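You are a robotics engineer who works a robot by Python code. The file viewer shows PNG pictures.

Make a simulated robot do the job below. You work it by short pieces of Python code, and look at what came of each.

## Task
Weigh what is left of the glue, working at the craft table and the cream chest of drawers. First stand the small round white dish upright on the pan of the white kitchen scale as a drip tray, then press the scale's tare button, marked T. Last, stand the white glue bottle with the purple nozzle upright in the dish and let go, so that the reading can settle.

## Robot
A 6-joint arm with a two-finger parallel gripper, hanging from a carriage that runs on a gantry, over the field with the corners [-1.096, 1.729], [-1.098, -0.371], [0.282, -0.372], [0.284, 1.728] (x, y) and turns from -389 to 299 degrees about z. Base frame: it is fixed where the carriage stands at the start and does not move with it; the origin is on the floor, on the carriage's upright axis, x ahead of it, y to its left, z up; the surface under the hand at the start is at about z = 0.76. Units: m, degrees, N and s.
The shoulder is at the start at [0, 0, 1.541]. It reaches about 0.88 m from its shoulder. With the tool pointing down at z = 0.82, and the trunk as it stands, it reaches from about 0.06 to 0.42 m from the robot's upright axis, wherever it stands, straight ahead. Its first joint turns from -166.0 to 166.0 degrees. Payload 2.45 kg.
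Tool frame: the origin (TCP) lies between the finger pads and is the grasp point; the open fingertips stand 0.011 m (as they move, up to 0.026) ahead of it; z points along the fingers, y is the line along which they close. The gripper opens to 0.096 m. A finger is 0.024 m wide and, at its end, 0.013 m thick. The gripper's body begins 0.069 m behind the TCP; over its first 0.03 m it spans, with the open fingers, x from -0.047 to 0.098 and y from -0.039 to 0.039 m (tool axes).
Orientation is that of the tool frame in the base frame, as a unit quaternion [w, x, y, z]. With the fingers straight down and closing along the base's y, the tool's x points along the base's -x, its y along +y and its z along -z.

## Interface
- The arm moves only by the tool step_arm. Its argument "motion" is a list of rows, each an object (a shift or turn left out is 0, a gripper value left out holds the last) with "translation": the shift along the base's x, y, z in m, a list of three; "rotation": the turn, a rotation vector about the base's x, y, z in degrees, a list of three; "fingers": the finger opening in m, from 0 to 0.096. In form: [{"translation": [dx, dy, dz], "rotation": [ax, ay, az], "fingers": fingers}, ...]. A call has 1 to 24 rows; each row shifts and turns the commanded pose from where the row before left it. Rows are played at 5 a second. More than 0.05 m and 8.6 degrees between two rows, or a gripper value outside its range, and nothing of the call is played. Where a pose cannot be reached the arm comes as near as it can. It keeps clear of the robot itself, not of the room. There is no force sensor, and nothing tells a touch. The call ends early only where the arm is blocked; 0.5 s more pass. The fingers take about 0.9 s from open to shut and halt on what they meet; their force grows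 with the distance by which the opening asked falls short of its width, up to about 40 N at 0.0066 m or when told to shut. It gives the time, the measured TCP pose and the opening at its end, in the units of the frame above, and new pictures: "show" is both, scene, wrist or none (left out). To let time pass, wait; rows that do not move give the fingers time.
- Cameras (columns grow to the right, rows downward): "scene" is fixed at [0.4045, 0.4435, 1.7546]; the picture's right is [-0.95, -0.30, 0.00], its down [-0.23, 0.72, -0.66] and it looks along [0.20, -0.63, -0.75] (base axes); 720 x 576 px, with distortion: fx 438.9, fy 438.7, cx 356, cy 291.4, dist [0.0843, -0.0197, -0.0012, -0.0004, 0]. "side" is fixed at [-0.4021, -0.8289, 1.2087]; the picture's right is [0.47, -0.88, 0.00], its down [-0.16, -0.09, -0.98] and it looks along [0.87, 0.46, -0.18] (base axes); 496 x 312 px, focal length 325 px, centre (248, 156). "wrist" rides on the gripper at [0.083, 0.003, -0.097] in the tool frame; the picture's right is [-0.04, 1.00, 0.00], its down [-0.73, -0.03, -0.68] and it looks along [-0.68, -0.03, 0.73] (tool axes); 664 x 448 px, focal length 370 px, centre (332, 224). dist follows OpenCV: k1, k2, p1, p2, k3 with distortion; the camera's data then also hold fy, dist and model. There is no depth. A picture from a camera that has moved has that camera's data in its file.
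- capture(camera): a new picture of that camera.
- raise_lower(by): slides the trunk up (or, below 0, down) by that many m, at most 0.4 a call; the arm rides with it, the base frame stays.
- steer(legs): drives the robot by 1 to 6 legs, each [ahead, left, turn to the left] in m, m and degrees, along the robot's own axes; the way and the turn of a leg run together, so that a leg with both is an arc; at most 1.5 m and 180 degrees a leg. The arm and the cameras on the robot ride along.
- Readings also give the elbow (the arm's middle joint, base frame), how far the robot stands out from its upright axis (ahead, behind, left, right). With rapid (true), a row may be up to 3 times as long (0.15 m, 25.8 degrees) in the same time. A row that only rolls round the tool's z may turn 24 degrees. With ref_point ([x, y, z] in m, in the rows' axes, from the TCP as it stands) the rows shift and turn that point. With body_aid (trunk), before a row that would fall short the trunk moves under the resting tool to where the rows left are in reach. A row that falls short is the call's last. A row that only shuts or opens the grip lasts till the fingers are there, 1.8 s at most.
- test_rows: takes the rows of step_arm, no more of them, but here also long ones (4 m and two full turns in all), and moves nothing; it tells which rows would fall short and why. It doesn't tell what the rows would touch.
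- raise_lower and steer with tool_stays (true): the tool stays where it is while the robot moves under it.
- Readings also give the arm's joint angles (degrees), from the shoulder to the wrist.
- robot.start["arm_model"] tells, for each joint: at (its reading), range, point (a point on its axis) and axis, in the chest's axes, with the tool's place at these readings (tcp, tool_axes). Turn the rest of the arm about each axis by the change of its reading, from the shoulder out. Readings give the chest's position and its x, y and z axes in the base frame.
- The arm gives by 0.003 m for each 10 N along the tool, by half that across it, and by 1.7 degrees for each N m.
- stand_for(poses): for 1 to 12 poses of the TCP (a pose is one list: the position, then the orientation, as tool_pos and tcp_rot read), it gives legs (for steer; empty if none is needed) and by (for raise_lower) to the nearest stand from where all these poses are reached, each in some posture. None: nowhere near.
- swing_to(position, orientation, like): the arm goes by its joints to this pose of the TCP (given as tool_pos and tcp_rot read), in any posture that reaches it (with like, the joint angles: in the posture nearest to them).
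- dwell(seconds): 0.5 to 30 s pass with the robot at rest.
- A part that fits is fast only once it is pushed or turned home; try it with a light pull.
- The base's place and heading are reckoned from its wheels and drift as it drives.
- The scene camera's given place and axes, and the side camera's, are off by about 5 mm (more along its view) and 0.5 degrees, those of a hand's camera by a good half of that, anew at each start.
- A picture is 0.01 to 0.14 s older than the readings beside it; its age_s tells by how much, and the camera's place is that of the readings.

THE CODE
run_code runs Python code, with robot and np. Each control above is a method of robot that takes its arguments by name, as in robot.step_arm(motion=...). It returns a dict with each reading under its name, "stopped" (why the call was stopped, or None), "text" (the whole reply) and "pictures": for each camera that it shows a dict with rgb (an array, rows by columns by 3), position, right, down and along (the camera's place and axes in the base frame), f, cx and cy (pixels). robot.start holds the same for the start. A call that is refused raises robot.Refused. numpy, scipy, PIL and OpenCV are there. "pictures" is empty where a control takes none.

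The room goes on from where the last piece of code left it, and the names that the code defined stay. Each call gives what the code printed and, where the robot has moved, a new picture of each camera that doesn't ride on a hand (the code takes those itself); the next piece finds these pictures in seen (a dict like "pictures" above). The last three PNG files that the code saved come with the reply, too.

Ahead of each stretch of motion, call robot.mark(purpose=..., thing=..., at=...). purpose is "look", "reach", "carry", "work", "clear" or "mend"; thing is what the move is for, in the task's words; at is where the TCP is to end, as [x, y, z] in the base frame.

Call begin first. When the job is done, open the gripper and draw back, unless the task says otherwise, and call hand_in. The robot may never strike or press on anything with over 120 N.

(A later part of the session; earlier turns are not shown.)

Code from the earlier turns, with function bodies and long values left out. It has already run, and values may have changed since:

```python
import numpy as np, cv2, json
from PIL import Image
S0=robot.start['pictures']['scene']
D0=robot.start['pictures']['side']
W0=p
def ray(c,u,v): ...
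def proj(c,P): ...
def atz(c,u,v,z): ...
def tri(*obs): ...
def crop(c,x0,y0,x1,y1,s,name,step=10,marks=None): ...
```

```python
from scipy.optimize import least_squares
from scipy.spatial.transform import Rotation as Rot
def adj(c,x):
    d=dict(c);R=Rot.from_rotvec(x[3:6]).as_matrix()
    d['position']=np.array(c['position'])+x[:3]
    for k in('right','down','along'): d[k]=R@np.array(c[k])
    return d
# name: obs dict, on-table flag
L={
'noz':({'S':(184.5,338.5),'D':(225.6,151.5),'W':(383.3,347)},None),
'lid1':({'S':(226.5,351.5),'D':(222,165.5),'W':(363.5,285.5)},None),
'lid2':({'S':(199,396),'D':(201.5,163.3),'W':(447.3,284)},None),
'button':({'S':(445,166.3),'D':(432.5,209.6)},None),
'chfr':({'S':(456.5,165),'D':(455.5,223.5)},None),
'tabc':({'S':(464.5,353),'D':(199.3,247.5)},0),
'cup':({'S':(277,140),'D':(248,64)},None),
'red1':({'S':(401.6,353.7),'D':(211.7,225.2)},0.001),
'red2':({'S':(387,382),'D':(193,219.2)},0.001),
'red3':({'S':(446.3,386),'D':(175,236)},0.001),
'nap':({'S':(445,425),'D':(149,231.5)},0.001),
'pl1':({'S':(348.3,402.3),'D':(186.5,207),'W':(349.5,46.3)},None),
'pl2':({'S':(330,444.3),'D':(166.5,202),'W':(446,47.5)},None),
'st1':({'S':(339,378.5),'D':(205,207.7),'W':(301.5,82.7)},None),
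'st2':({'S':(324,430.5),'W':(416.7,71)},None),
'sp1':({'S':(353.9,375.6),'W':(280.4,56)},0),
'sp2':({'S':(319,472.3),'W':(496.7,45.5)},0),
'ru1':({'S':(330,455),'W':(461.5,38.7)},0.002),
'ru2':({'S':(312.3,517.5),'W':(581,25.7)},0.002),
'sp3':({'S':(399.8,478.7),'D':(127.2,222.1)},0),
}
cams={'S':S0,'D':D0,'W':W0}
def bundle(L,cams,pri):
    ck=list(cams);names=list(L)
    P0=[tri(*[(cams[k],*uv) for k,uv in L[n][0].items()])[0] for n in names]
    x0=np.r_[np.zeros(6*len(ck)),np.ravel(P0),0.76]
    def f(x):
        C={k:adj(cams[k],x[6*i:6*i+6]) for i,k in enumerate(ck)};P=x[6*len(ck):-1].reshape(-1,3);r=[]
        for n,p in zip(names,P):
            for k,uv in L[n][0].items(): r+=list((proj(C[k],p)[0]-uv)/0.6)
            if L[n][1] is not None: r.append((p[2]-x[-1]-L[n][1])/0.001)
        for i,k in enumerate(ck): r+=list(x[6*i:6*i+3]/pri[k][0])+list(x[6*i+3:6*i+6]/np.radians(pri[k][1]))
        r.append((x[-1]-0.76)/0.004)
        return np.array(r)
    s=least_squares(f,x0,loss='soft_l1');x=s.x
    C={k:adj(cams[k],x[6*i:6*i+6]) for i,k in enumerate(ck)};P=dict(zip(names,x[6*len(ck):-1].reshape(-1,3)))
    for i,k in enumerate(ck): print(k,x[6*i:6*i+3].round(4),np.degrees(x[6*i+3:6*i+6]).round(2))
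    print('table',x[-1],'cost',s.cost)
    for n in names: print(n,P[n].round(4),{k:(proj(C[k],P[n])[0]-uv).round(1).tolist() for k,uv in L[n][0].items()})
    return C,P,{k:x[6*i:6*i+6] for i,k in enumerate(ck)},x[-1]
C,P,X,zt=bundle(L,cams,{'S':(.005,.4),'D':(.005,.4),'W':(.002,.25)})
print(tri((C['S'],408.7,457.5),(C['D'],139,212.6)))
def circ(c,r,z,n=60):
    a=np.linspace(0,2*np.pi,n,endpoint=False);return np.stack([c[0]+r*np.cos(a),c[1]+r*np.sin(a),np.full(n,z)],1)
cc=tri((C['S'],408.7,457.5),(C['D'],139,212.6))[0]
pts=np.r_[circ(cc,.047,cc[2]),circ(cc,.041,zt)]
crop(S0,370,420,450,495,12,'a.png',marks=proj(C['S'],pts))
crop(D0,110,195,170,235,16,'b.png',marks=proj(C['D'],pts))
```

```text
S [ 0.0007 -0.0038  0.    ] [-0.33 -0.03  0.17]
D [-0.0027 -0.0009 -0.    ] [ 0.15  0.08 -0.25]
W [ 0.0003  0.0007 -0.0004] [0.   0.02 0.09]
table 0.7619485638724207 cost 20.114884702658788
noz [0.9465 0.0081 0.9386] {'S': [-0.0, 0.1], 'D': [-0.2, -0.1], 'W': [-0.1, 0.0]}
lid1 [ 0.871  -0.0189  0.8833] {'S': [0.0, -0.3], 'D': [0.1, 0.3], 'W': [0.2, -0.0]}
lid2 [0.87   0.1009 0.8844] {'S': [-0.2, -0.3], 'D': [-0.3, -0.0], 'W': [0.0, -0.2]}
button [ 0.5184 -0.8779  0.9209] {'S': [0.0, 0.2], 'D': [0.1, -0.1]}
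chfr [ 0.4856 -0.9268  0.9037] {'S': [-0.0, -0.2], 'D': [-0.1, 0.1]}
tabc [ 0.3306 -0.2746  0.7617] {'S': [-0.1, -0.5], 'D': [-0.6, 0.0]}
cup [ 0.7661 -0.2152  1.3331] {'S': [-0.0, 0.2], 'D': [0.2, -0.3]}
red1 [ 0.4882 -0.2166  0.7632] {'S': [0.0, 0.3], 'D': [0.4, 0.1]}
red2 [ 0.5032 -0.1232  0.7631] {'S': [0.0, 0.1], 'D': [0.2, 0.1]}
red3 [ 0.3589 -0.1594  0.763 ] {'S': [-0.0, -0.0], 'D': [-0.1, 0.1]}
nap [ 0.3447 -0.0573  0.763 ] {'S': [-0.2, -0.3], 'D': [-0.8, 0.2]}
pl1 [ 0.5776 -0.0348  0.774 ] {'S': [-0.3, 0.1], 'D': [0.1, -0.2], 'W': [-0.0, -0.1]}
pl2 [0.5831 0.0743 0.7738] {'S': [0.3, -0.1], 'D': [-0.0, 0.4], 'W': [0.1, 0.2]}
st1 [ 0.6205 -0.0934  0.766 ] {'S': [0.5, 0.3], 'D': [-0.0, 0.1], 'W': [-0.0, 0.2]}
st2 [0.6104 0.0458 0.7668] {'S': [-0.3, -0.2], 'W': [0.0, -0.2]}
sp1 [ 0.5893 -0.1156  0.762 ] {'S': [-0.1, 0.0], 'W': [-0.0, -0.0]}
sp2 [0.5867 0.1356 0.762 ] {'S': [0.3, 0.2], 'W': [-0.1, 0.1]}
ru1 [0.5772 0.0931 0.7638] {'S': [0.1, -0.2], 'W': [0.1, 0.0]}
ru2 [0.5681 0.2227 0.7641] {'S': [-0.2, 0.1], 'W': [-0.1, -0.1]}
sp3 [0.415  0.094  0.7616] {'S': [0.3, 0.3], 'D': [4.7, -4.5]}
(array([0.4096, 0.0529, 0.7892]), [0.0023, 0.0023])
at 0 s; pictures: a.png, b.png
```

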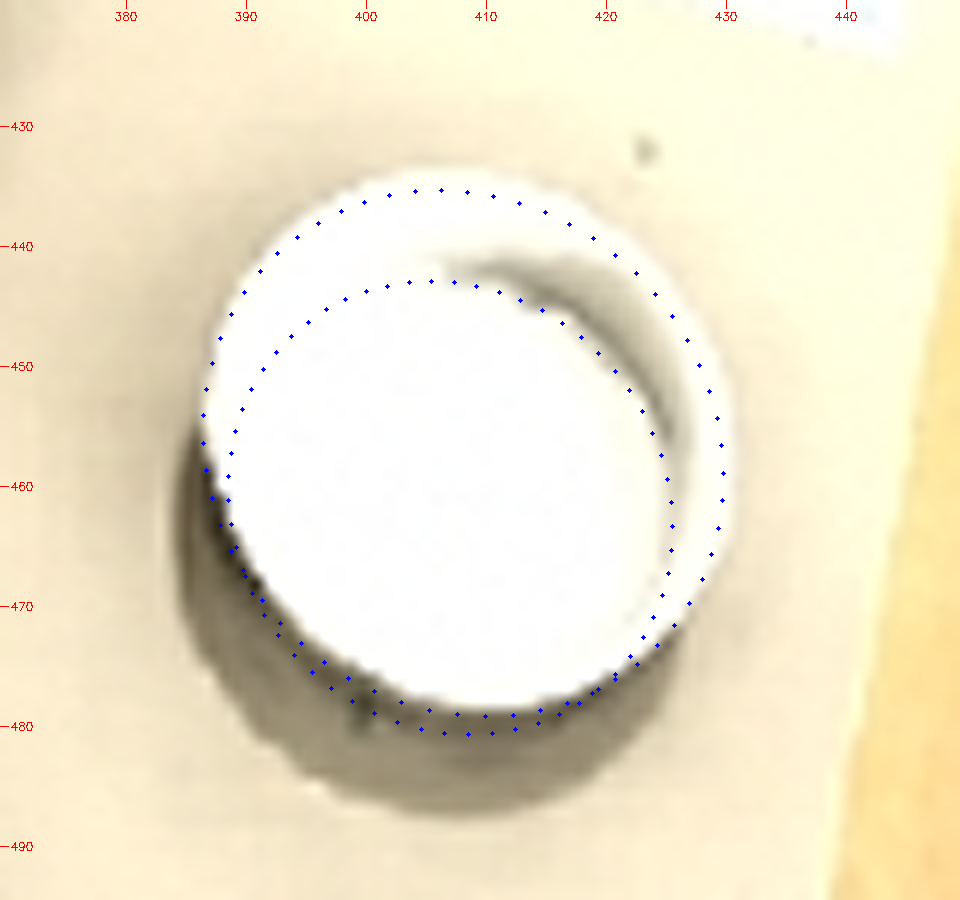

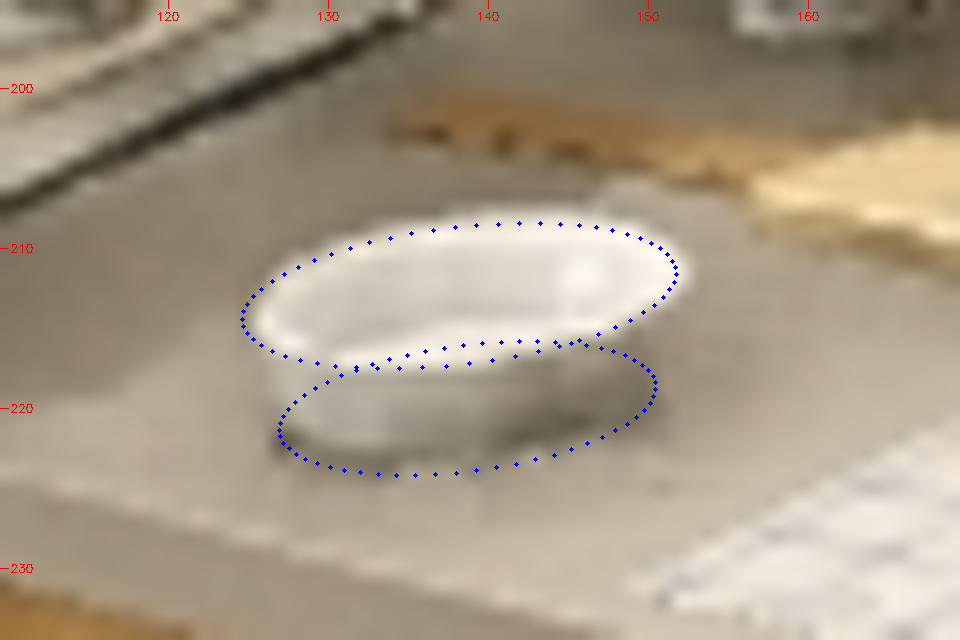

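```python
L.pop('sp3')
import io,contextlib
with contextlib.redirect_stdout(io.StringIO()):
    C,P,X,zt=bundle(L,cams,{'S':(.005,.4),'D':(.005,.4),'W':(.002,.25)})
print(zt,tri((C['S'],408.5,456.2),(C['D'],139,212.5)))
AM=robot.start['arm_model']
def fk(q):
    T=np.eye(4);pts=[]
    for i in range(7):
        p=np.array(AM['point'][i]);a=np.array(AM['axis'][i])
        pts.append((T@np.r_[p,1])[:3])
        if np.linalg.norm(a)<.5: continue
        R=Rot.from_rotvec(a/np.linalg.norm(a)*np.radians(q[i]-AM['at'][i])).as_matrix()
        M=np.eye(4);M[:3,:3]=R;M[:3,3]=p-R@p;T=T@M
    return (T@np.r_[AM['tcp'],1])[:3],T[:3,:3]@np.array(AM['tool_axes']).T,np.array(pts)
idx=[0,1,3,4,5,6];lo=np.array(AM['range'])[idx,0];hi=np.array(AM['range'])[idx,1]
def ik(p,R,stand,q0=None):
    x,y,h,z=stand;Rz=Rot.from_euler('z',h,degrees=True).as_matrix();o=np.array([x,y,z])
    pl=Rz.T@(np.array(p)-o);Rl=Rz.T@R
    q0=np.array(AM['at'] if q0 is None else q0,float)
    def f(v):
        q=np.zeros(7);q[idx]=v;a,B,_=fk(q)
        return np.r_[a-pl,0.2*Rot.from_matrix(B@Rl.T).as_rotvec()]
    s=least_squares(f,np.clip(q0[idx],lo+.01,hi-.01),bounds=(lo,hi));q=np.zeros(7);q[idx]=s.x
    pts=fk(q)[2]@Rz.T+o
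    return q.round(1),round(float(np.linalg.norm(s.fun)),4),pts[3].round(3),pts[5].round(3)
RD=np.diag([-1.,1,-1])
def ori(yaw=0,pitch=0,roll=0):
    # pitch>0: fingers point ahead; roll>0: fingertips swing to the left
    return (Rot.from_euler('z',yaw,degrees=True)*Rot.from_euler('y',-pitch,degrees=True)*Rot.from_euler('x',roll,degrees=True)).as_matrix()@RD
for z in (1.42,1.36,1.3):
    print('z',z)
    print(' dish',ik([.409,.005,.795],ori(0,0,8),(0,0,0,z)))
    print(' lift',ik([.409,.005,1.02],ori(0,0,8),(0,0,0,z)))
    for st in [(.2,-.35,-45),(.26,-.36,-45)]:
        print(' scale',ik([.59,-.84,.955],ori(-45,0,8),(*st,z)),ik([.59,-.84,1.03],ori(-45,0,8),(*st,z)))
        print(' button',ik([.518,-.878,.945],ori(-45),(*st,z)))
        print(' glue on scale',ik([.62,-.81,1.04],ori(-45,28),(*st,z)))
    print(' glue',ik([.946,.008,.868],ori(0,28),(.27,0,0,z)))
    print(' glue up',ik([.9,.008,1.05],ori(0,28),(.27,0,0,z)))
print('spray',tri((C['S'],321,178),(C['D'],299,121)),atz(C['S'],325,259,.903))
print('towel',tri((C['S'],245,159),(C['D'],314,115)))
print('jug',tri((C['S'],347,125),(C['D'],414.5,143.5)))
print('stamp',tri((C['S'],348,209),(C['D'],321,165)))
print('handle',tri((C['S'],344,39),(C['D'],342,45)))
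for nm,u,v in [('bl',376.5,181.5),('br',390,152),('fr',454,163),('fl',443.5,194)]:
    print(nm,atz(C['S'],u,v,0.921))
print('wall',atz(C['S'],222,290,zt),atz(C['S'],70,485,zt))
```

```text
0.7623174589379919 (array([0.4096, 0.0514, 0.7901]), [0.0008, 0.0008])
z 1.42
 dish (array([  3.6,  12.3,   0. ,  71.8,   8. , -84.7,  -4.4]), 0.0, array([ 0.111, -0.007,  1.082]), array([ 0.409, -0.026,  1.014]))
 lift (array([   3.8,   12.2,    0. ,  110.8,   10. , -115. ,    1.6]), 0.0357, array([ 0.11 , -0.007,  1.082]), array([ 0.384, -0.026,  1.217]))
 scale (array([  9.2,  62.6,   0. ,  12.7,   8.1, -74.7, -11.2]), 0.0101, array([ 0.393, -0.619,  1.289]), array([ 0.56 , -0.85 ,  1.177])) (array([  9.3,  60.2,   0. ,  31.6,   7.9, -93.1,  -8.9]), 0.0, array([ 0.39 , -0.614,  1.276]), array([ 0.568, -0.862,  1.249]))
 button (array([ 13.9,  61.7,   0. ,  12.7,  -0. , -73.8, -13.9]), 0.003, array([ 0.37 , -0.632,  1.284]), array([ 0.516, -0.874,  1.167]))
 glue on scale (array([  3.1,  33.6,   0. ,  80.4,   1.5, -86. ,  -2.9]), 0.0, array([ 0.351, -0.518,  1.145]), array([ 0.546, -0.736,  1.236]))
 scale (array([ 13.4,  47.1,   0. ,  43.8,   7.8, -92.8, -13.2]), 0.0, array([ 0.409, -0.602,  1.206]), array([ 0.568, -0.862,  1.174])) (array([  13.4,   47.5,    0. ,   57.2,    8.1, -106.4,  -11.3]), 0.0, array([ 0.409, -0.603,  1.208]), array([ 0.568, -0.862,  1.249]))
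 button (array([ 18.5,  44.4,   0. ,  47.6,  -0. , -92. , -18.5]), 0.0, array([ 0.382, -0.605,  1.192]), array([ 0.518, -0.878,  1.167]))
 glue on scale (array([  7.7,  26.4,   0. ,  92.9,   3.6, -91.4,  -6.7]), 0.0, array([ 0.375, -0.511,  1.119]), array([ 0.546, -0.736,  1.236]))
 glue (array([ -0.8,  51.8,   0. ,  12.7,  -0.6, -35.1,   1.2]), 0.0105, array([0.571, 0.004, 1.23 ]), array([0.829, 0.008, 1.066]))
 glue up (array([ -0.9,  35.3,   0. ,  79.3,  -0.4, -86.6,   0.8]), 0.0, array([0.504, 0.004, 1.152]), array([0.796, 0.008, 1.246]))
z 1.36
 dish (array([  3.6,  11. ,   0. ,  84.8,   8. , -96.3,  -2.8]), 0.0, array([ 0.103, -0.007,  1.02 ]), array([ 0.409, -0.026,  1.014]))
 lift (array([   4.3,   11.7,    0. ,  119.4,   11.6, -115. ,    3.3]), 0.0687, array([ 0.107, -0.008,  1.021]), array([ 0.359, -0.027,  1.193]))
 scale (array([  9.3,  61.3,   0. ,  26.6,   7.9, -89.2,  -9.5]), 0.0, array([ 0.392, -0.616,  1.222]), array([ 0.568, -0.862,  1.174])) (array([   9.3,   60.5,    0. ,   42.4,    8.1, -104. ,   -7.4]), 0.0, array([ 0.39 , -0.615,  1.217]), array([ 0.568, -0.862,  1.249]))
 button (array([ 13.9,  55. ,   0. ,  38.1,  -0. , -93.1, -13.9]), 0.0, array([ 0.36 , -0.616,  1.187]), array([ 0.518, -0.878,  1.167]))
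 glue on scale (array([  3.1,  37.4,   0. ,  85.5,   1.5, -95. ,  -2.6]), 0.0, array([ 0.363, -0.532,  1.101]), array([ 0.546, -0.736,  1.236]))
 scale (array([  13.4,   47.1,    0. ,   55.2,    8. , -104. ,  -11.6]), 0.0, array([ 0.409, -0.602,  1.146]), array([ 0.568, -0.862,  1.174])) (array([  13.4,   50.3,    0. ,   63.1,    8.6, -115. ,   -9.9]), 0.0005, array([ 0.415, -0.612,  1.162]), array([ 0.568, -0.862,  1.249]))
 button (array([  18.5,   44.5,    0. ,   58.5,   -0. , -103.1,  -18.5]), 0.0, array([ 0.382, -0.605,  1.133]), array([ 0.518, -0.878,  1.167]))
 glue on scale (array([   7.7,   30.8,    0. ,   97.8,    3.7, -100.8,   -6.1]), 0.0, array([ 0.389, -0.529,  1.075]), array([ 0.546, -0.736,  1.236]))
 glue (array([ -0.8,  44.4,   0. ,  39.4,  -0.5, -55.8,   1. ]), 0.0, array([0.544, 0.004, 1.133]), array([0.842, 0.008, 1.064]))
 glue up (array([ -0.9,  39.2,   0. ,  84.2,  -0.4, -95.4,   0.7]), 0.0, array([0.522, 0.004, 1.109]), array([0.796, 0.008, 1.246]))
z 1.3
 dish (array([   3.6,   11.8,    0. ,   95.1,    8.4, -107.2,   -1.2]), 0.0, array([ 0.108, -0.007,  0.961]), array([ 0.409, -0.026,  1.014]))
 lift (array([   5.1,   12.3,    0. ,  126.6,   14.1, -115. ,    5.3]), 0.1001, array([ 0.111, -0.01 ,  0.962]), array([ 0.337, -0.03 ,  1.167]))
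 scale (array([   9.3,   60. ,    0. ,   40.5,    8.1, -101.7,   -7.7]), 0.0, array([ 0.39 , -0.614,  1.155]), array([ 0.568, -0.862,  1.174])) (array([   9.3,   63.6,    0. ,   47.2,    8.5, -111.9,   -6.2]), 0.0, array([ 0.395, -0.621,  1.175]), array([ 0.568, -0.862,  1.249]))
 button (array([  13.9,   55.5,    0. ,   48.3,   -0. , -103.8,  -13.9]), 0.0, array([ 0.361, -0.618,  1.13 ]), array([ 0.518, -0.878,  1.167]))
 glue on scale (array([   3.1,   42.4,    0. ,   88.6,    1.5, -103.1,   -2.4]), 0.0, array([ 0.377, -0.548,  1.063]), array([ 0.546, -0.736,  1.236]))
 scale (array([  13.4,   49.4,    0. ,   62. ,    8.5, -113.1,  -10.2]), 0.0, array([ 0.413, -0.609,  1.097]), array([ 0.568, -0.862,  1.174])) (array([  13.6,   58.9,    0. ,   54.7,    9.4, -115. ,   -9.7]), 0.0299, array([ 0.428, -0.635,  1.148]), array([ 0.581, -0.885,  1.236]))
 button (array([  18.5,   46.9,    0. ,   65.4,   -0. , -112.3,  -18.5]), 0.0, array([ 0.386, -0.614,  1.085]), array([ 0.518, -0.878,  1.167]))
 glue on scale (array([   7.7,   36.5,    0. ,  100.8,    3.8, -109.4,   -5.6]), 0.0, array([ 0.405, -0.551,  1.037]), array([ 0.546, -0.736,  1.236]))
 glue (array([ -0.8,  42.4,   0. ,  54.4,  -0.4, -68.9,   0.9]), 0.0, array([0.536, 0.004, 1.063]), array([0.842, 0.008, 1.064]))
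 glue up (array([  -0.9,   44.4,    0. ,   86.9,   -0.4, -103.3,    0.7]), 0.0, array([0.543, 0.004, 1.072]), array([0.796, 0.008, 1.246]))
spray (array([ 0.7758, -0.426 ,  1.1156]), [0.0004, 0.0004]) [ 0.75293694 -0.36115075  0.903     ]
towel (array([ 0.9797, -0.4235,  1.128 ]), [0.0009, 0.0009])
jug (array([ 0.8413, -0.8195,  1.0453]), [0.0019, 0.0019])
stamp (array([ 0.7404, -0.5242,  0.9596]), [0.0025, 0.0025])
handle (array([ 0.7608, -0.5755,  1.3771]), [0.0007, 0.0007])
bl [ 0.71236342 -0.7288018   0.921     ]
br [ 0.71604724 -0.90913407  0.921     ]
fr [ 0.49360517 -0.90805664  0.921     ]
fl [ 0.49501221 -0.7284867   0.921     ]
wall [ 1.05597055 -0.27340941  0.76231746] [1.07722954 0.31084155 0.76231746]
at 0 s; pictures: none, as the robot has not moved
```

```python
from scipy.interpolate import PchipInterpolator, CubicSpline
from scipy.spatial.transform import Slerp
ST=dict(robot.start)
def upd(r):
    global ST
    ST=r
    print({k:r.get(k) for k in('stopped','time_s','tool_pos','tcp_rot','gripper_width','joint angles','robot x, y, heading','chest position')})
    return r
def curR(r=None):
    q=(r or ST)['tcp_rot'];return Rot.from_quat([q[1],q[2],q[3],q[0]]).as_matrix()
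def plan(wps,n=None,v=0.04,w=7.0,fing=None,start=None,ease=(1,1)):
    # wps: list of (pos,R); smooth path through them with eased ends; fing=(from,to,t0,t1)
    p0,R0=start if start else (np.array(ST['tool_pos']),curR())
    Ps=np.array([p0]+[np.array(a,float) for a,b in wps]);Rs=Rot.from_matrix([R0]+[b for a,b in wps])
    seg=[max(np.linalg.norm(Ps[i+1]-Ps[i])/v,np.degrees((Rs[i+1]*Rs[i].inv()).magnitude())/w,1e-3) for i in range(len(wps))]
    s=np.r_[0,np.cumsum(seg)];f=PchipInterpolator(s,Ps);sl=Slerp(s,Rs)
    n=n or int(np.ceil(s[-1]*1.15))+2
    while True:
        k=np.arange(n)+.5;wt=np.ones(n)
        if ease[0]: wt=np.minimum(wt,(k+.2)/2.2)
        if ease[1]: wt=np.minimum(wt,(n-k+.1)/2.8)
        u=np.clip(np.r_[0,np.cumsum(wt)]/wt.sum()*s[-1],0,s[-1]);PP=f(u);RR=sl(u);rows=[];ok=True
        for i in range(n):
            d=PP[i+1]-PP[i];rv=np.degrees((RR[i+1]*RR[i].inv()).as_rotvec())
            if np.linalg.norm(d)>.049 or np.linalg.norm(rv)>8.4: ok=False
            row={'translation':d.round(5).tolist(),'rotation':rv.round(3).tolist()}
            if fing:
                t=np.clip(((i+1)/n-fing[2])/(fing[3]-fing[2]),0,1)
                if t>0: row['fingers']=round(float(fing[0]+(fing[1]-fing[0])*t),4)
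            rows.append(row)
        if ok: return rows,PP,RR
        n+=1
def wr(r=None,name='w.png',s=2):
    p=(r if r and 'wrist' in r.get('pictures',{}) else robot.capture(camera='wrist'))['pictures']['wrist']
    Image.fromarray(p['rgb']).resize((664*s,448*s),Image.BICUBIC).save(name);return p
robot.mark(purpose='reach',thing='small round white dish',at=[0.409,0.005,0.795])
upd(robot.raise_lower(by=-0.14))
rows,PP,RR=plan([([0.405,-0.002,0.85],ori(0,0,8))],fing=(0.096,0.04,0,0.7))
print(len(rows),robot.test_rows(motion=rows)['text'])
r=upd(robot.step_arm(motion=rows))
W1=wr();ST1=ST
```

```text
{'stopped': None, 'time_s': 2.2, 'tool_pos': [0.5261, -0.0528, 0.9785], 'tcp_rot': [0.0, 0.0, 1.0, -0.001], 'gripper_width': 0.0957, 'joint angles': [5.8, 34.5, 0.0, 75.8, 0.0, -110.2, -5.8], 'robot x, y, heading': [0.0023, -0.0008, 0.1], 'chest position': [0.0011, 0.0006, 1.4012]}
8 every row is in reach
{'stopped': None, 'time_s': 4.2, 'tool_pos': [0.4034, -0.0024, 0.8498], 'tcp_rot': [0.001, -0.001, 0.997, 0.072], 'gripper_width': 0.0401, 'joint angles': [4.8, 10.4, 0.0, 88.3, 8.3, -99.3, -3.5], 'robot x, y, heading': [0.0023, -0.0008, 0.1], 'chest position': [0.001, 0.0006, 1.4012]}
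at 4 s; pictures: scene, side, w.png
```

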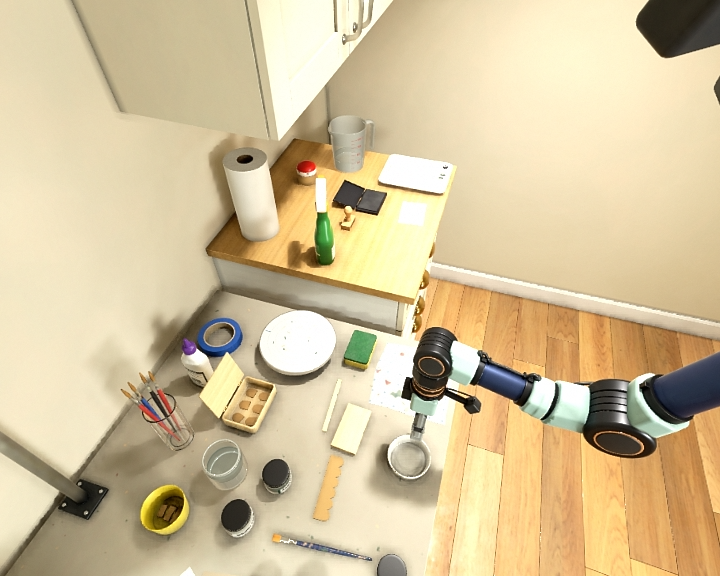

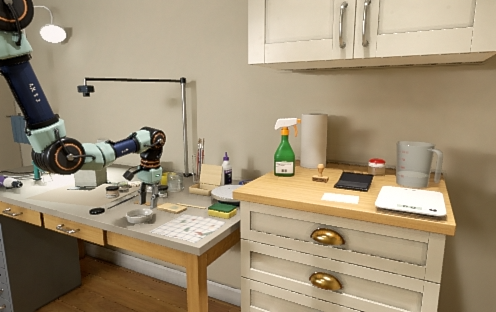

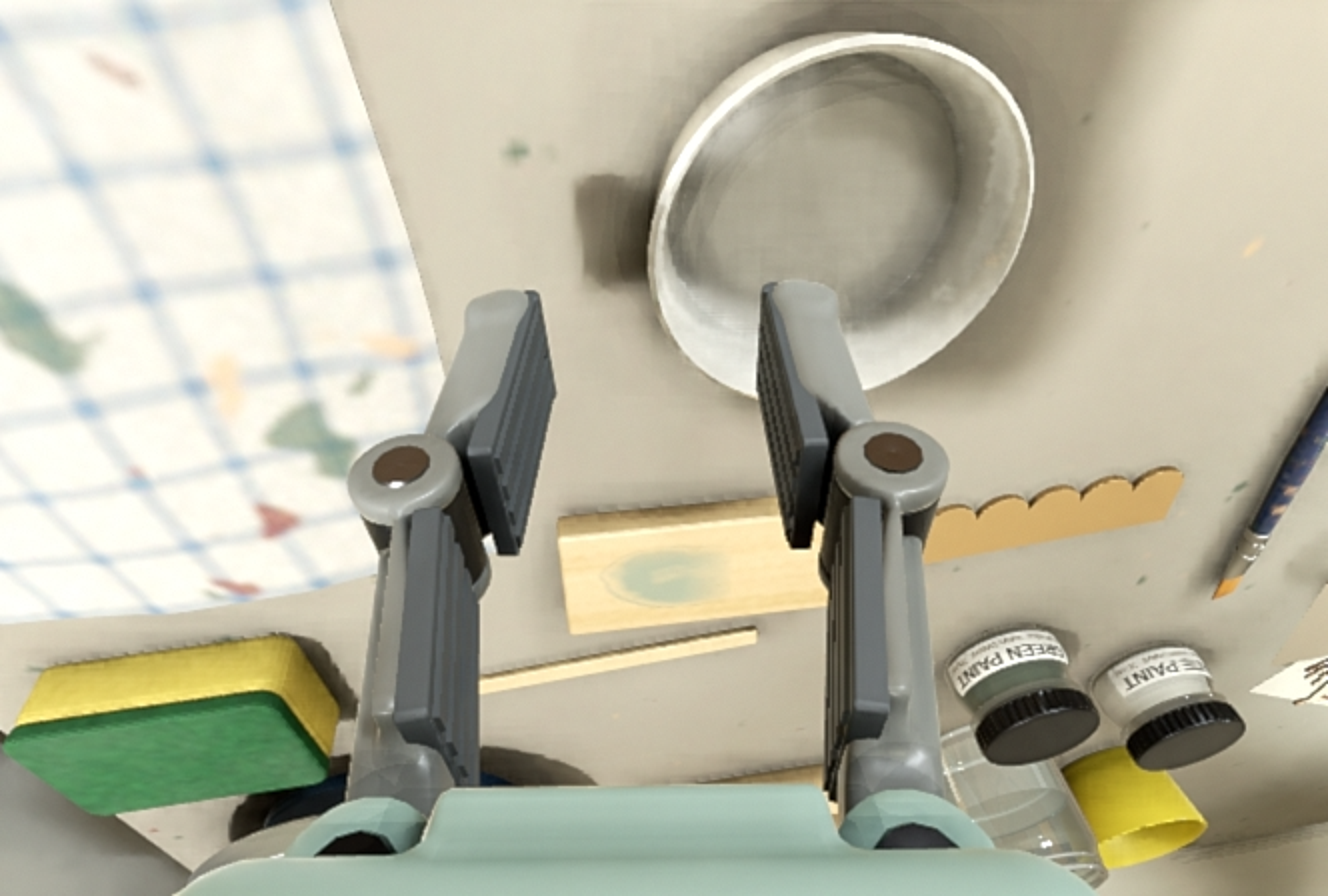

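```python
S1=seen['scene'];D1=seen['side']
crop(W1,310,5,530,215,5,'a.png')
crop(W1,160,130,490,300,4,'b.png')
crop(S1,370,410,450,495,12,'c.png')
```

```text
at 4 s; pictures: a.png, b.png, c.png
```

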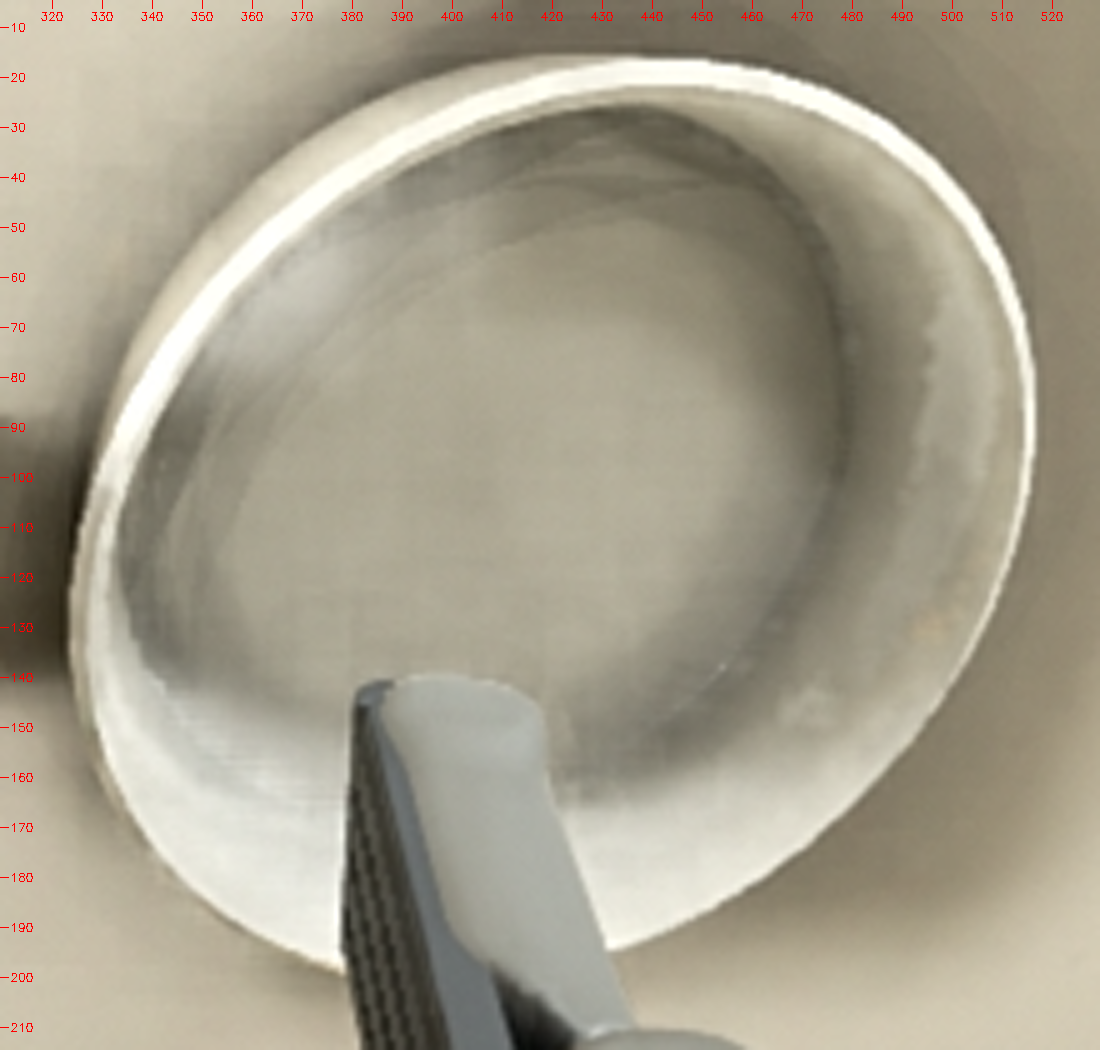

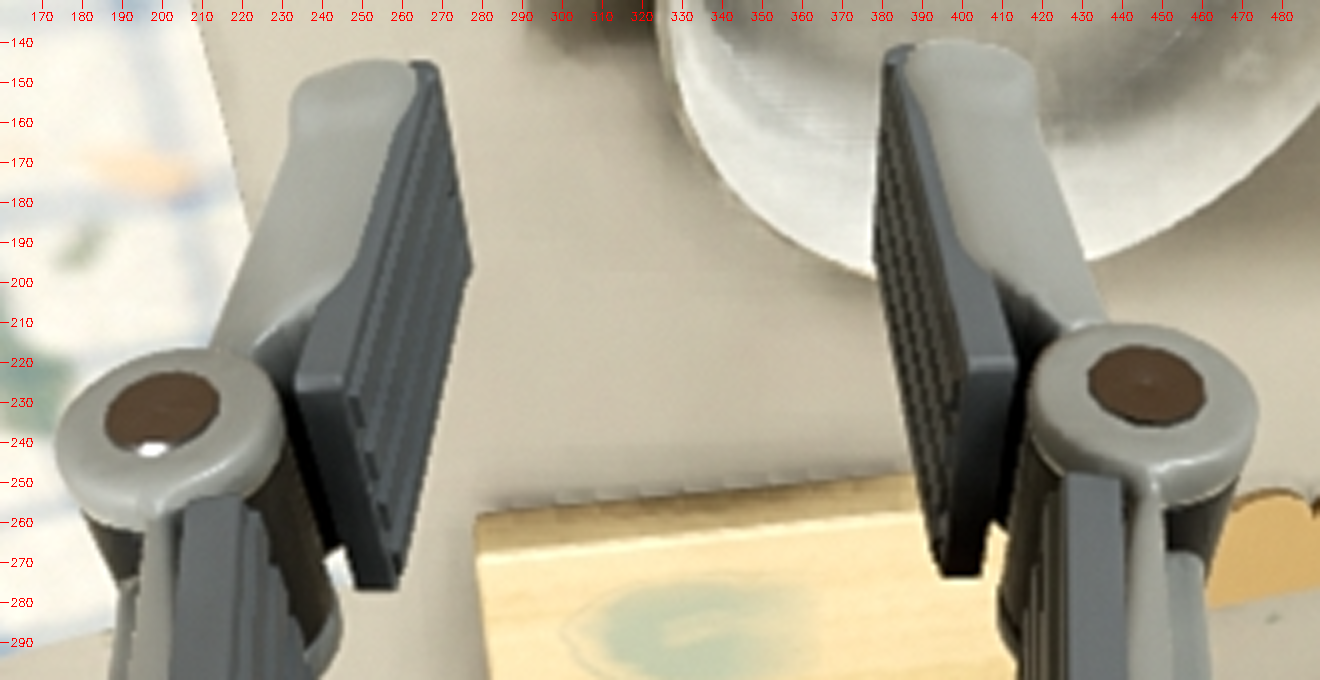

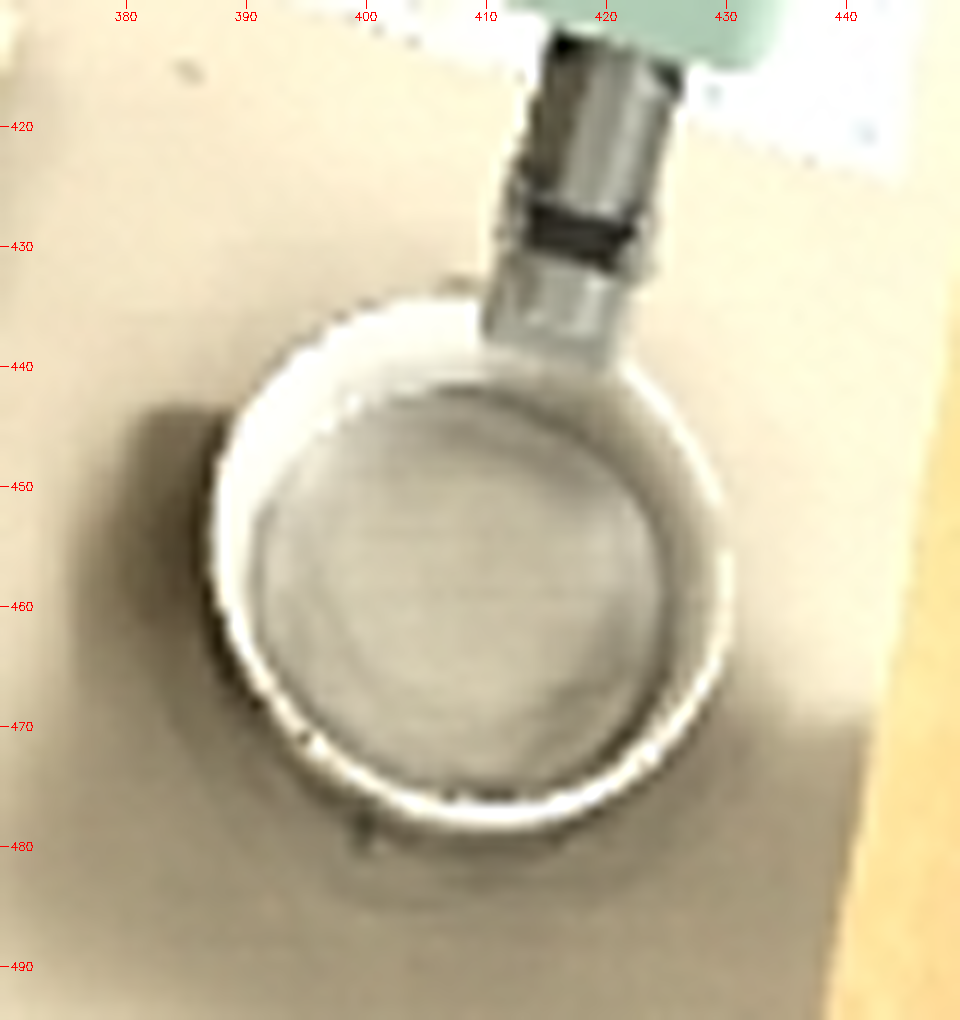

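```python
def fitc(c,uv,z):
    Q=np.array([atz(c,u,v,z)[:2] for u,v in uv])
    s=least_squares(lambda x:np.linalg.norm(Q-x[:2],axis=1)-x[2],[*Q.mean(0),.04])
    return s.x.round(4),round(float(np.std(s.fun)),5)
rim=[(445,16.3),(470,21),(490,32),(506,50),(514,70),(516.7,90),(514,112),(506,132),(490,155),(470,174),(450,187),(435,193.5),(375,198),(355,187.5),(340,173),(329,155),(323.5,128),(326.5,104),(335,83),(350,60),(370,41),(395,26.5),(420,18.5)]
flo=[(435,26),(450,30),(465,41),(475,57),(479,80),(477,103),(468,128),(452,150),(430,163),(340,135),(333.5,115),(400,35)]
for z in(.785,.788,.79,.792): print(z,fitc(W1,rim,z))
for z in(.764,.766,.768): print('floor',z,fitc(W1,flo,z))
srim=[(387.2,455),(390,466),(400,476),(411,478.7),(422,475),(429,466),(430.5,458),(428,449),(400,435.5),(392,441),(406,434)]
for z in(.785,.79): print('S',z,fitc(C['S'],srim,z))
print(tri((W1,279,258.5),(C['S'],371.3,410.5)),tri((W1,286,316.5),(W0,349.5,46.3)),P['pl1'],tri((W1,258,75.5),(C['S'],423.3,432)))
def totool(c,u,v,st,axis,val):
    o,d=ray(c,u,v);R=curR(st);o=R.T@(o-np.array(st['tool_pos']));d=R.T@d
    return (o+d*(val-o[axis])/d[axis]).round(4)
for uv in[(268.5,146),(277.5,196),(245,225),(258.5,276)]: print('L',totool(W1,*uv,ST1,1,-.02))
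for uv in[(381,143),(378,193),(401.5,220),(395,273)]: print('R',totool(W1,*uv,ST1,1,.02))
```

```text
0.785 (array([0.411 , 0.0519, 0.0484]), 0.00044)
0.788 (array([0.4093, 0.0507, 0.0475]), 0.00043)
0.79 (array([0.4082, 0.0499, 0.0469]), 0.00042)
0.792 (array([0.4071, 0.0491, 0.0463]), 0.00042)
floor 0.764 (array([0.4131, 0.0524, 0.0405]), 0.00105)
floor 0.766 (array([0.4121, 0.0517, 0.0401]), 0.00104)
floor 0.768 (array([0.4111, 0.051 , 0.0396]), 0.00103)
S 0.785 (array([0.4091, 0.0488, 0.0475]), 0.00052)
S 0.79 (array([0.4091, 0.0508, 0.0473]), 0.00051)
(array([ 0.5182, -0.0342,  0.765 ]), [0.0023, 0.0023]) (array([ 0.5785, -0.0354,  0.7719]), [0.0002, 0.0002]) [ 0.57752871 -0.03483144  0.77423734] (array([ 0.3888, -0.025 ,  0.7609]), [0.0002, 0.0002])
L [ 0.0182 -0.02    0.0122]
L [-0.0033 -0.02    0.0123]
L [ 0.0211 -0.02   -0.0302]
L [ 0.0017 -0.02   -0.0305]
R [0.0081 0.02   0.0287]
R [-0.017   0.02    0.0296]
R [ 0.0156  0.02   -0.0241]
R [-0.007   0.02   -0.0235]
at 4 s; pictures: none, as the robot has not moved
```

```python
rows,_,_=plan([([0.409,0.0047,0.7975],ori(0,0,10))],n=5,fing=(0.04,0.024,0,0.8))
rows+=[{'fingers':0.012},{'fingers':0.0}]
r=upd(robot.step_arm(motion=rows))
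W2=wr();ST2=ST
```

```text
{'stopped': None, 'time_s': 6.5, 'tool_pos': [0.4091, 0.0041, 0.7985], 'tcp_rot': [-0.002, -0.002, 0.996, 0.09], 'gripper_width': 0.0058, 'joint angles': [4.9, 12.2, 0.0, 76.1, 10.3, -89.4, -5.3], 'robot x, y, heading': [0.0023, -0.0008, 0.1], 'chest position': [0.0011, 0.0006, 1.4012]}
at 7 s; pictures: scene, side, w.png
```

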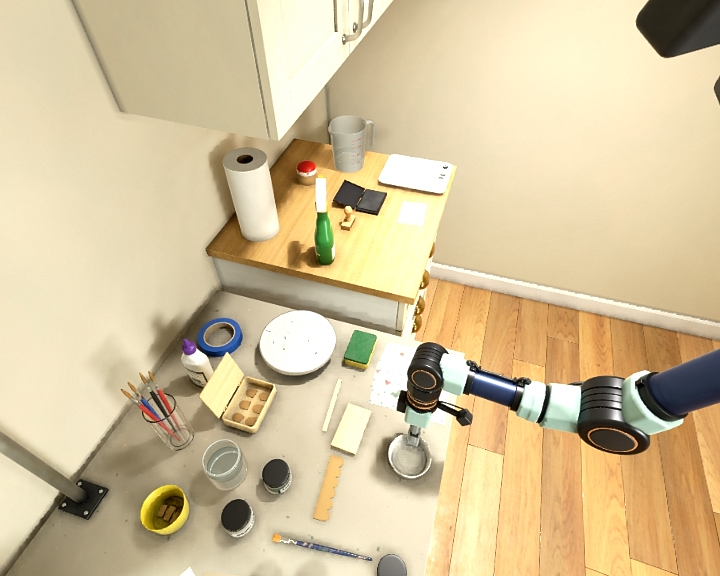

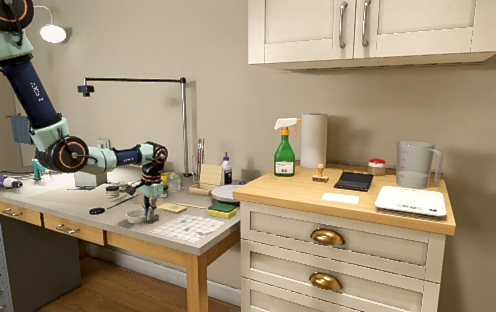

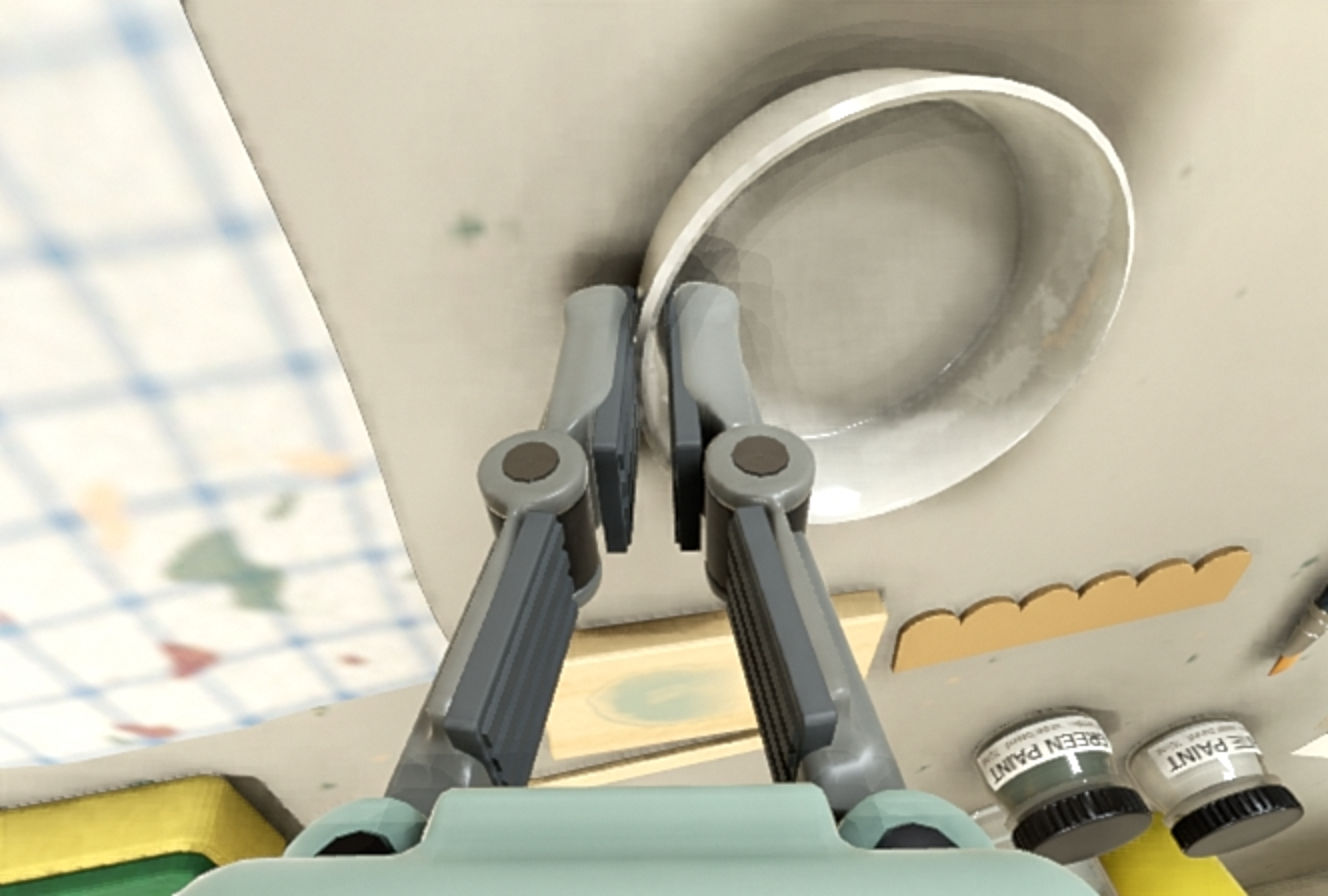

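```python
def fit3(c,uv,r,c0):
    def f(x):
        n=np.array([x[3],x[4],1.]);n/=np.linalg.norm(n);res=[]
        for u,v in uv:
            o,d=ray(c,u,v);p=o+d*((x[:3]-o)@n)/(d@n);res.append(np.linalg.norm(p-x[:3])-r)
        return np.array(res)
    s=least_squares(f,[*c0,0,0]);return s.x[:3].round(4),np.degrees(s.x[3:]).round(1),float(np.std(s.fun))
crop(W2,310,25,580,275,4,'a.png')
print(fit3(W1,rim,.0473,[.409,.05,.789]))
wps=[([0.42,0.0,0.86],ori(0,0,10)),([0.465,-0.11,0.95],ori(-14,0,10)),([0.43,-0.27,0.99],ori(-33,0,10)),([0.31,-0.40,0.995],ori(-52,0,10))]
rows,PP,RR=plan(wps)
print(len(rows),robot.test_rows(motion=rows)['text'])
for p,R in list(zip(PP,RR.as_matrix()))[::3]: print(p.round(3),ik(p,R,(0,0,0,1.401)))
```

```text
(array([0.4095, 0.0506, 0.7874]), array([-0.5, -1.6]), 0.0002684808908113623)
19 every row is in reach
[0.409 0.004 0.798] (array([  5. ,  11.9,   0. ,  76.3,  10.3, -89.4,  -5.4]), 0.0, array([ 0.108, -0.009,  1.062]), array([ 0.41 , -0.036,  1.017]))
[ 0.422 -0.001  0.865] (array([   5.4,   13.4,    0. ,   86.9,   10.2, -100.9,   -2.9]), 0.0, array([ 0.117, -0.011,  1.065]), array([ 0.421, -0.04 ,  1.083]))
[ 0.458 -0.071  0.931] (array([ 1.350e+01,  2.170e+01,  0.000e+00,  8.720e+01,  1.060e+01,
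       -1.092e+02, -1.000e-01]), 0.0, array([ 0.16 , -0.039,  1.086]), array([ 0.451, -0.109,  1.15 ]))
[ 0.46  -0.162  0.968] (array([  23.9,   27.2,    0. ,   85.6,   10.9, -113. ,    0.7]), 0.0, array([ 0.177, -0.079,  1.103]), array([ 0.446, -0.198,  1.187]))
[ 0.434 -0.259  0.989] (array([  35.2,   31.1,    0. ,   83. ,   11. , -114.3,    0.9]), 0.0, array([ 0.175, -0.123,  1.117]), array([ 0.414, -0.292,  1.207]))
[ 0.384 -0.338  0.994] (array([  45.7,   32.4,    0. ,   81.6,   11. , -114.2,    1.2]), 0.0, array([ 0.154, -0.158,  1.122]), array([ 0.358, -0.367,  1.212]))
[ 0.316 -0.396  0.995] (array([  55.7,   31.6,    0. ,   83.1,   11. , -115. ,    0.2]), 0.0007, array([ 0.122, -0.179,  1.119]), array([ 0.286, -0.419,  1.213]))
at 7 s; pictures: scene, side, a.png
```

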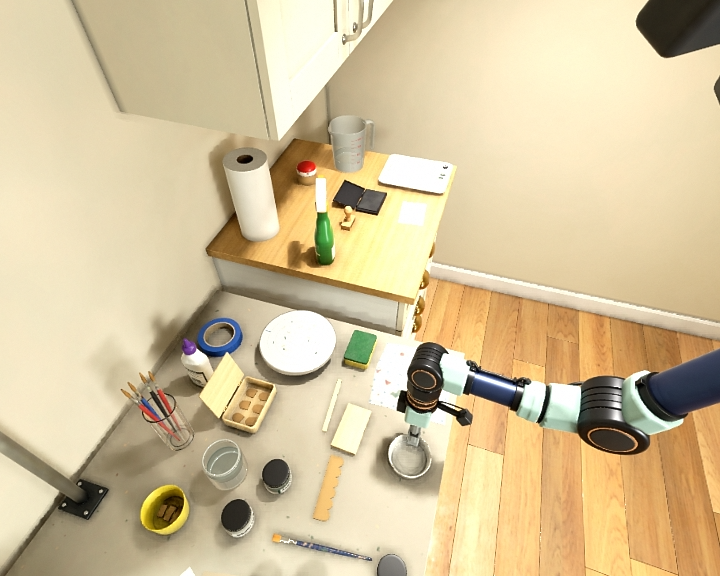

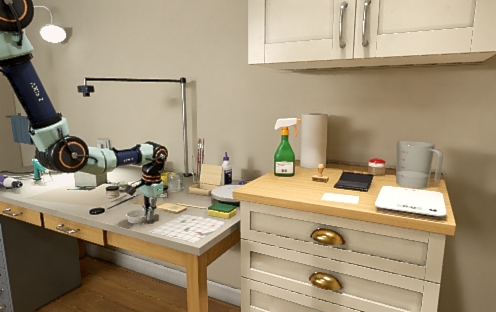

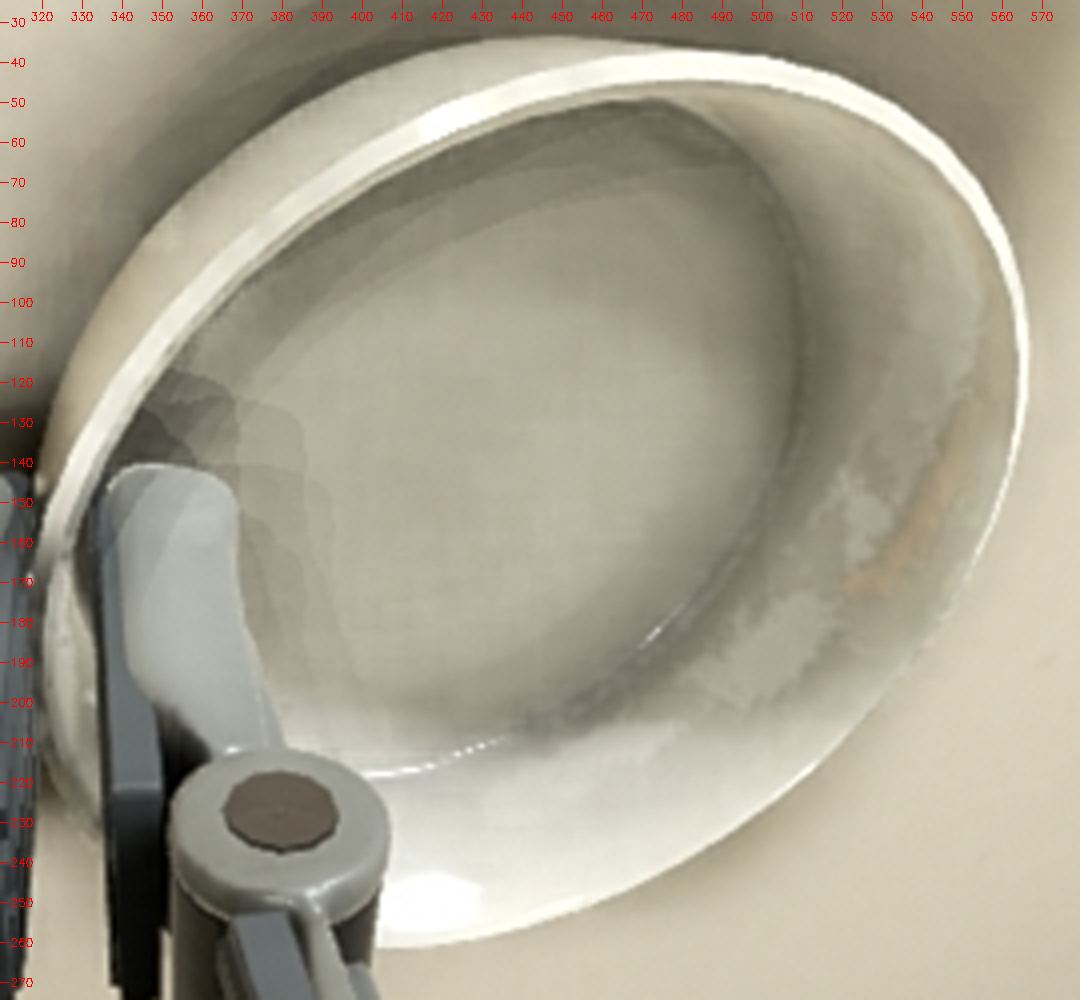

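```python
rim2=[(487,37),(510,40),(530,48.5),(548,62),(560,82),(566.5,112),(563,142),(551,171),(535,195),(512,218),(480,241),(450,254.5),(420,261),(319.5,165),(325,141),(340,115),(360,91.5),(385,69),(415,52),(450,40.5)]
print(fit3(W2,rim2,.0473,[.409,.05,.789]))
robot.mark(purpose='carry',thing='small round white dish to the pan of the scale',at=[0.585,-0.845,0.958])
wps=[([0.425,0.0,0.86],ori(0,0,10)),([0.48,-0.11,0.95],ori(-14,0,10)),([0.45,-0.275,0.988],ori(-33,0,10)),([0.325,-0.415,0.995],ori(-52,0,10))]
rows,PP,RR=plan(wps)
t=robot.test_rows(motion=rows)['text'];print(len(rows),t)
assert 'every row' in t
r=upd(robot.step_arm(motion=rows,show='wrist'))
W3=r['pictures']['wrist'];ST3=ST
Image.fromarray(W3['rgb']).save('a.png')
if r['stopped'] is None and r['gripper_width']>0.003:
    r=upd(robot.steer(legs=[[0.253,-0.355,0]]))
W4=wr();ST4=ST
```

```text
(array([0.4095, 0.0483, 0.7896]), array([-1.1,  0.1]), 0.0001551626792641712)
19 every row is in reach
{'stopped': None, 'time_s': 10.8, 'tool_pos': [0.3263, -0.4136, 0.9923], 'tcp_rot': [0.04, 0.439, 0.894, 0.074], 'gripper_width': 0.0052, 'joint angles': [55.8, 34.7, 0.0, 77.4, 10.4, -112.1, 0.4], 'robot x, y, heading': [0.0023, -0.0008, 0.1], 'chest position': [0.0011, 0.0006, 1.4012]}
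{'stopped': None, 'time_s': 13.4, 'tool_pos': [0.5769, -0.7667, 0.9932], 'tcp_rot': [0.04, 0.438, 0.895, 0.074], 'gripper_width': 0.0052, 'joint angles': [55.7, 34.8, 0.0, 77.5, 10.4, -112.2, 0.4], 'robot x, y, heading': [0.2495, -0.3517, -0.3], 'chest position': [0.2484, -0.3508, 1.4014]}
at 13 s; pictures: scene, side, a.png, w.png
```

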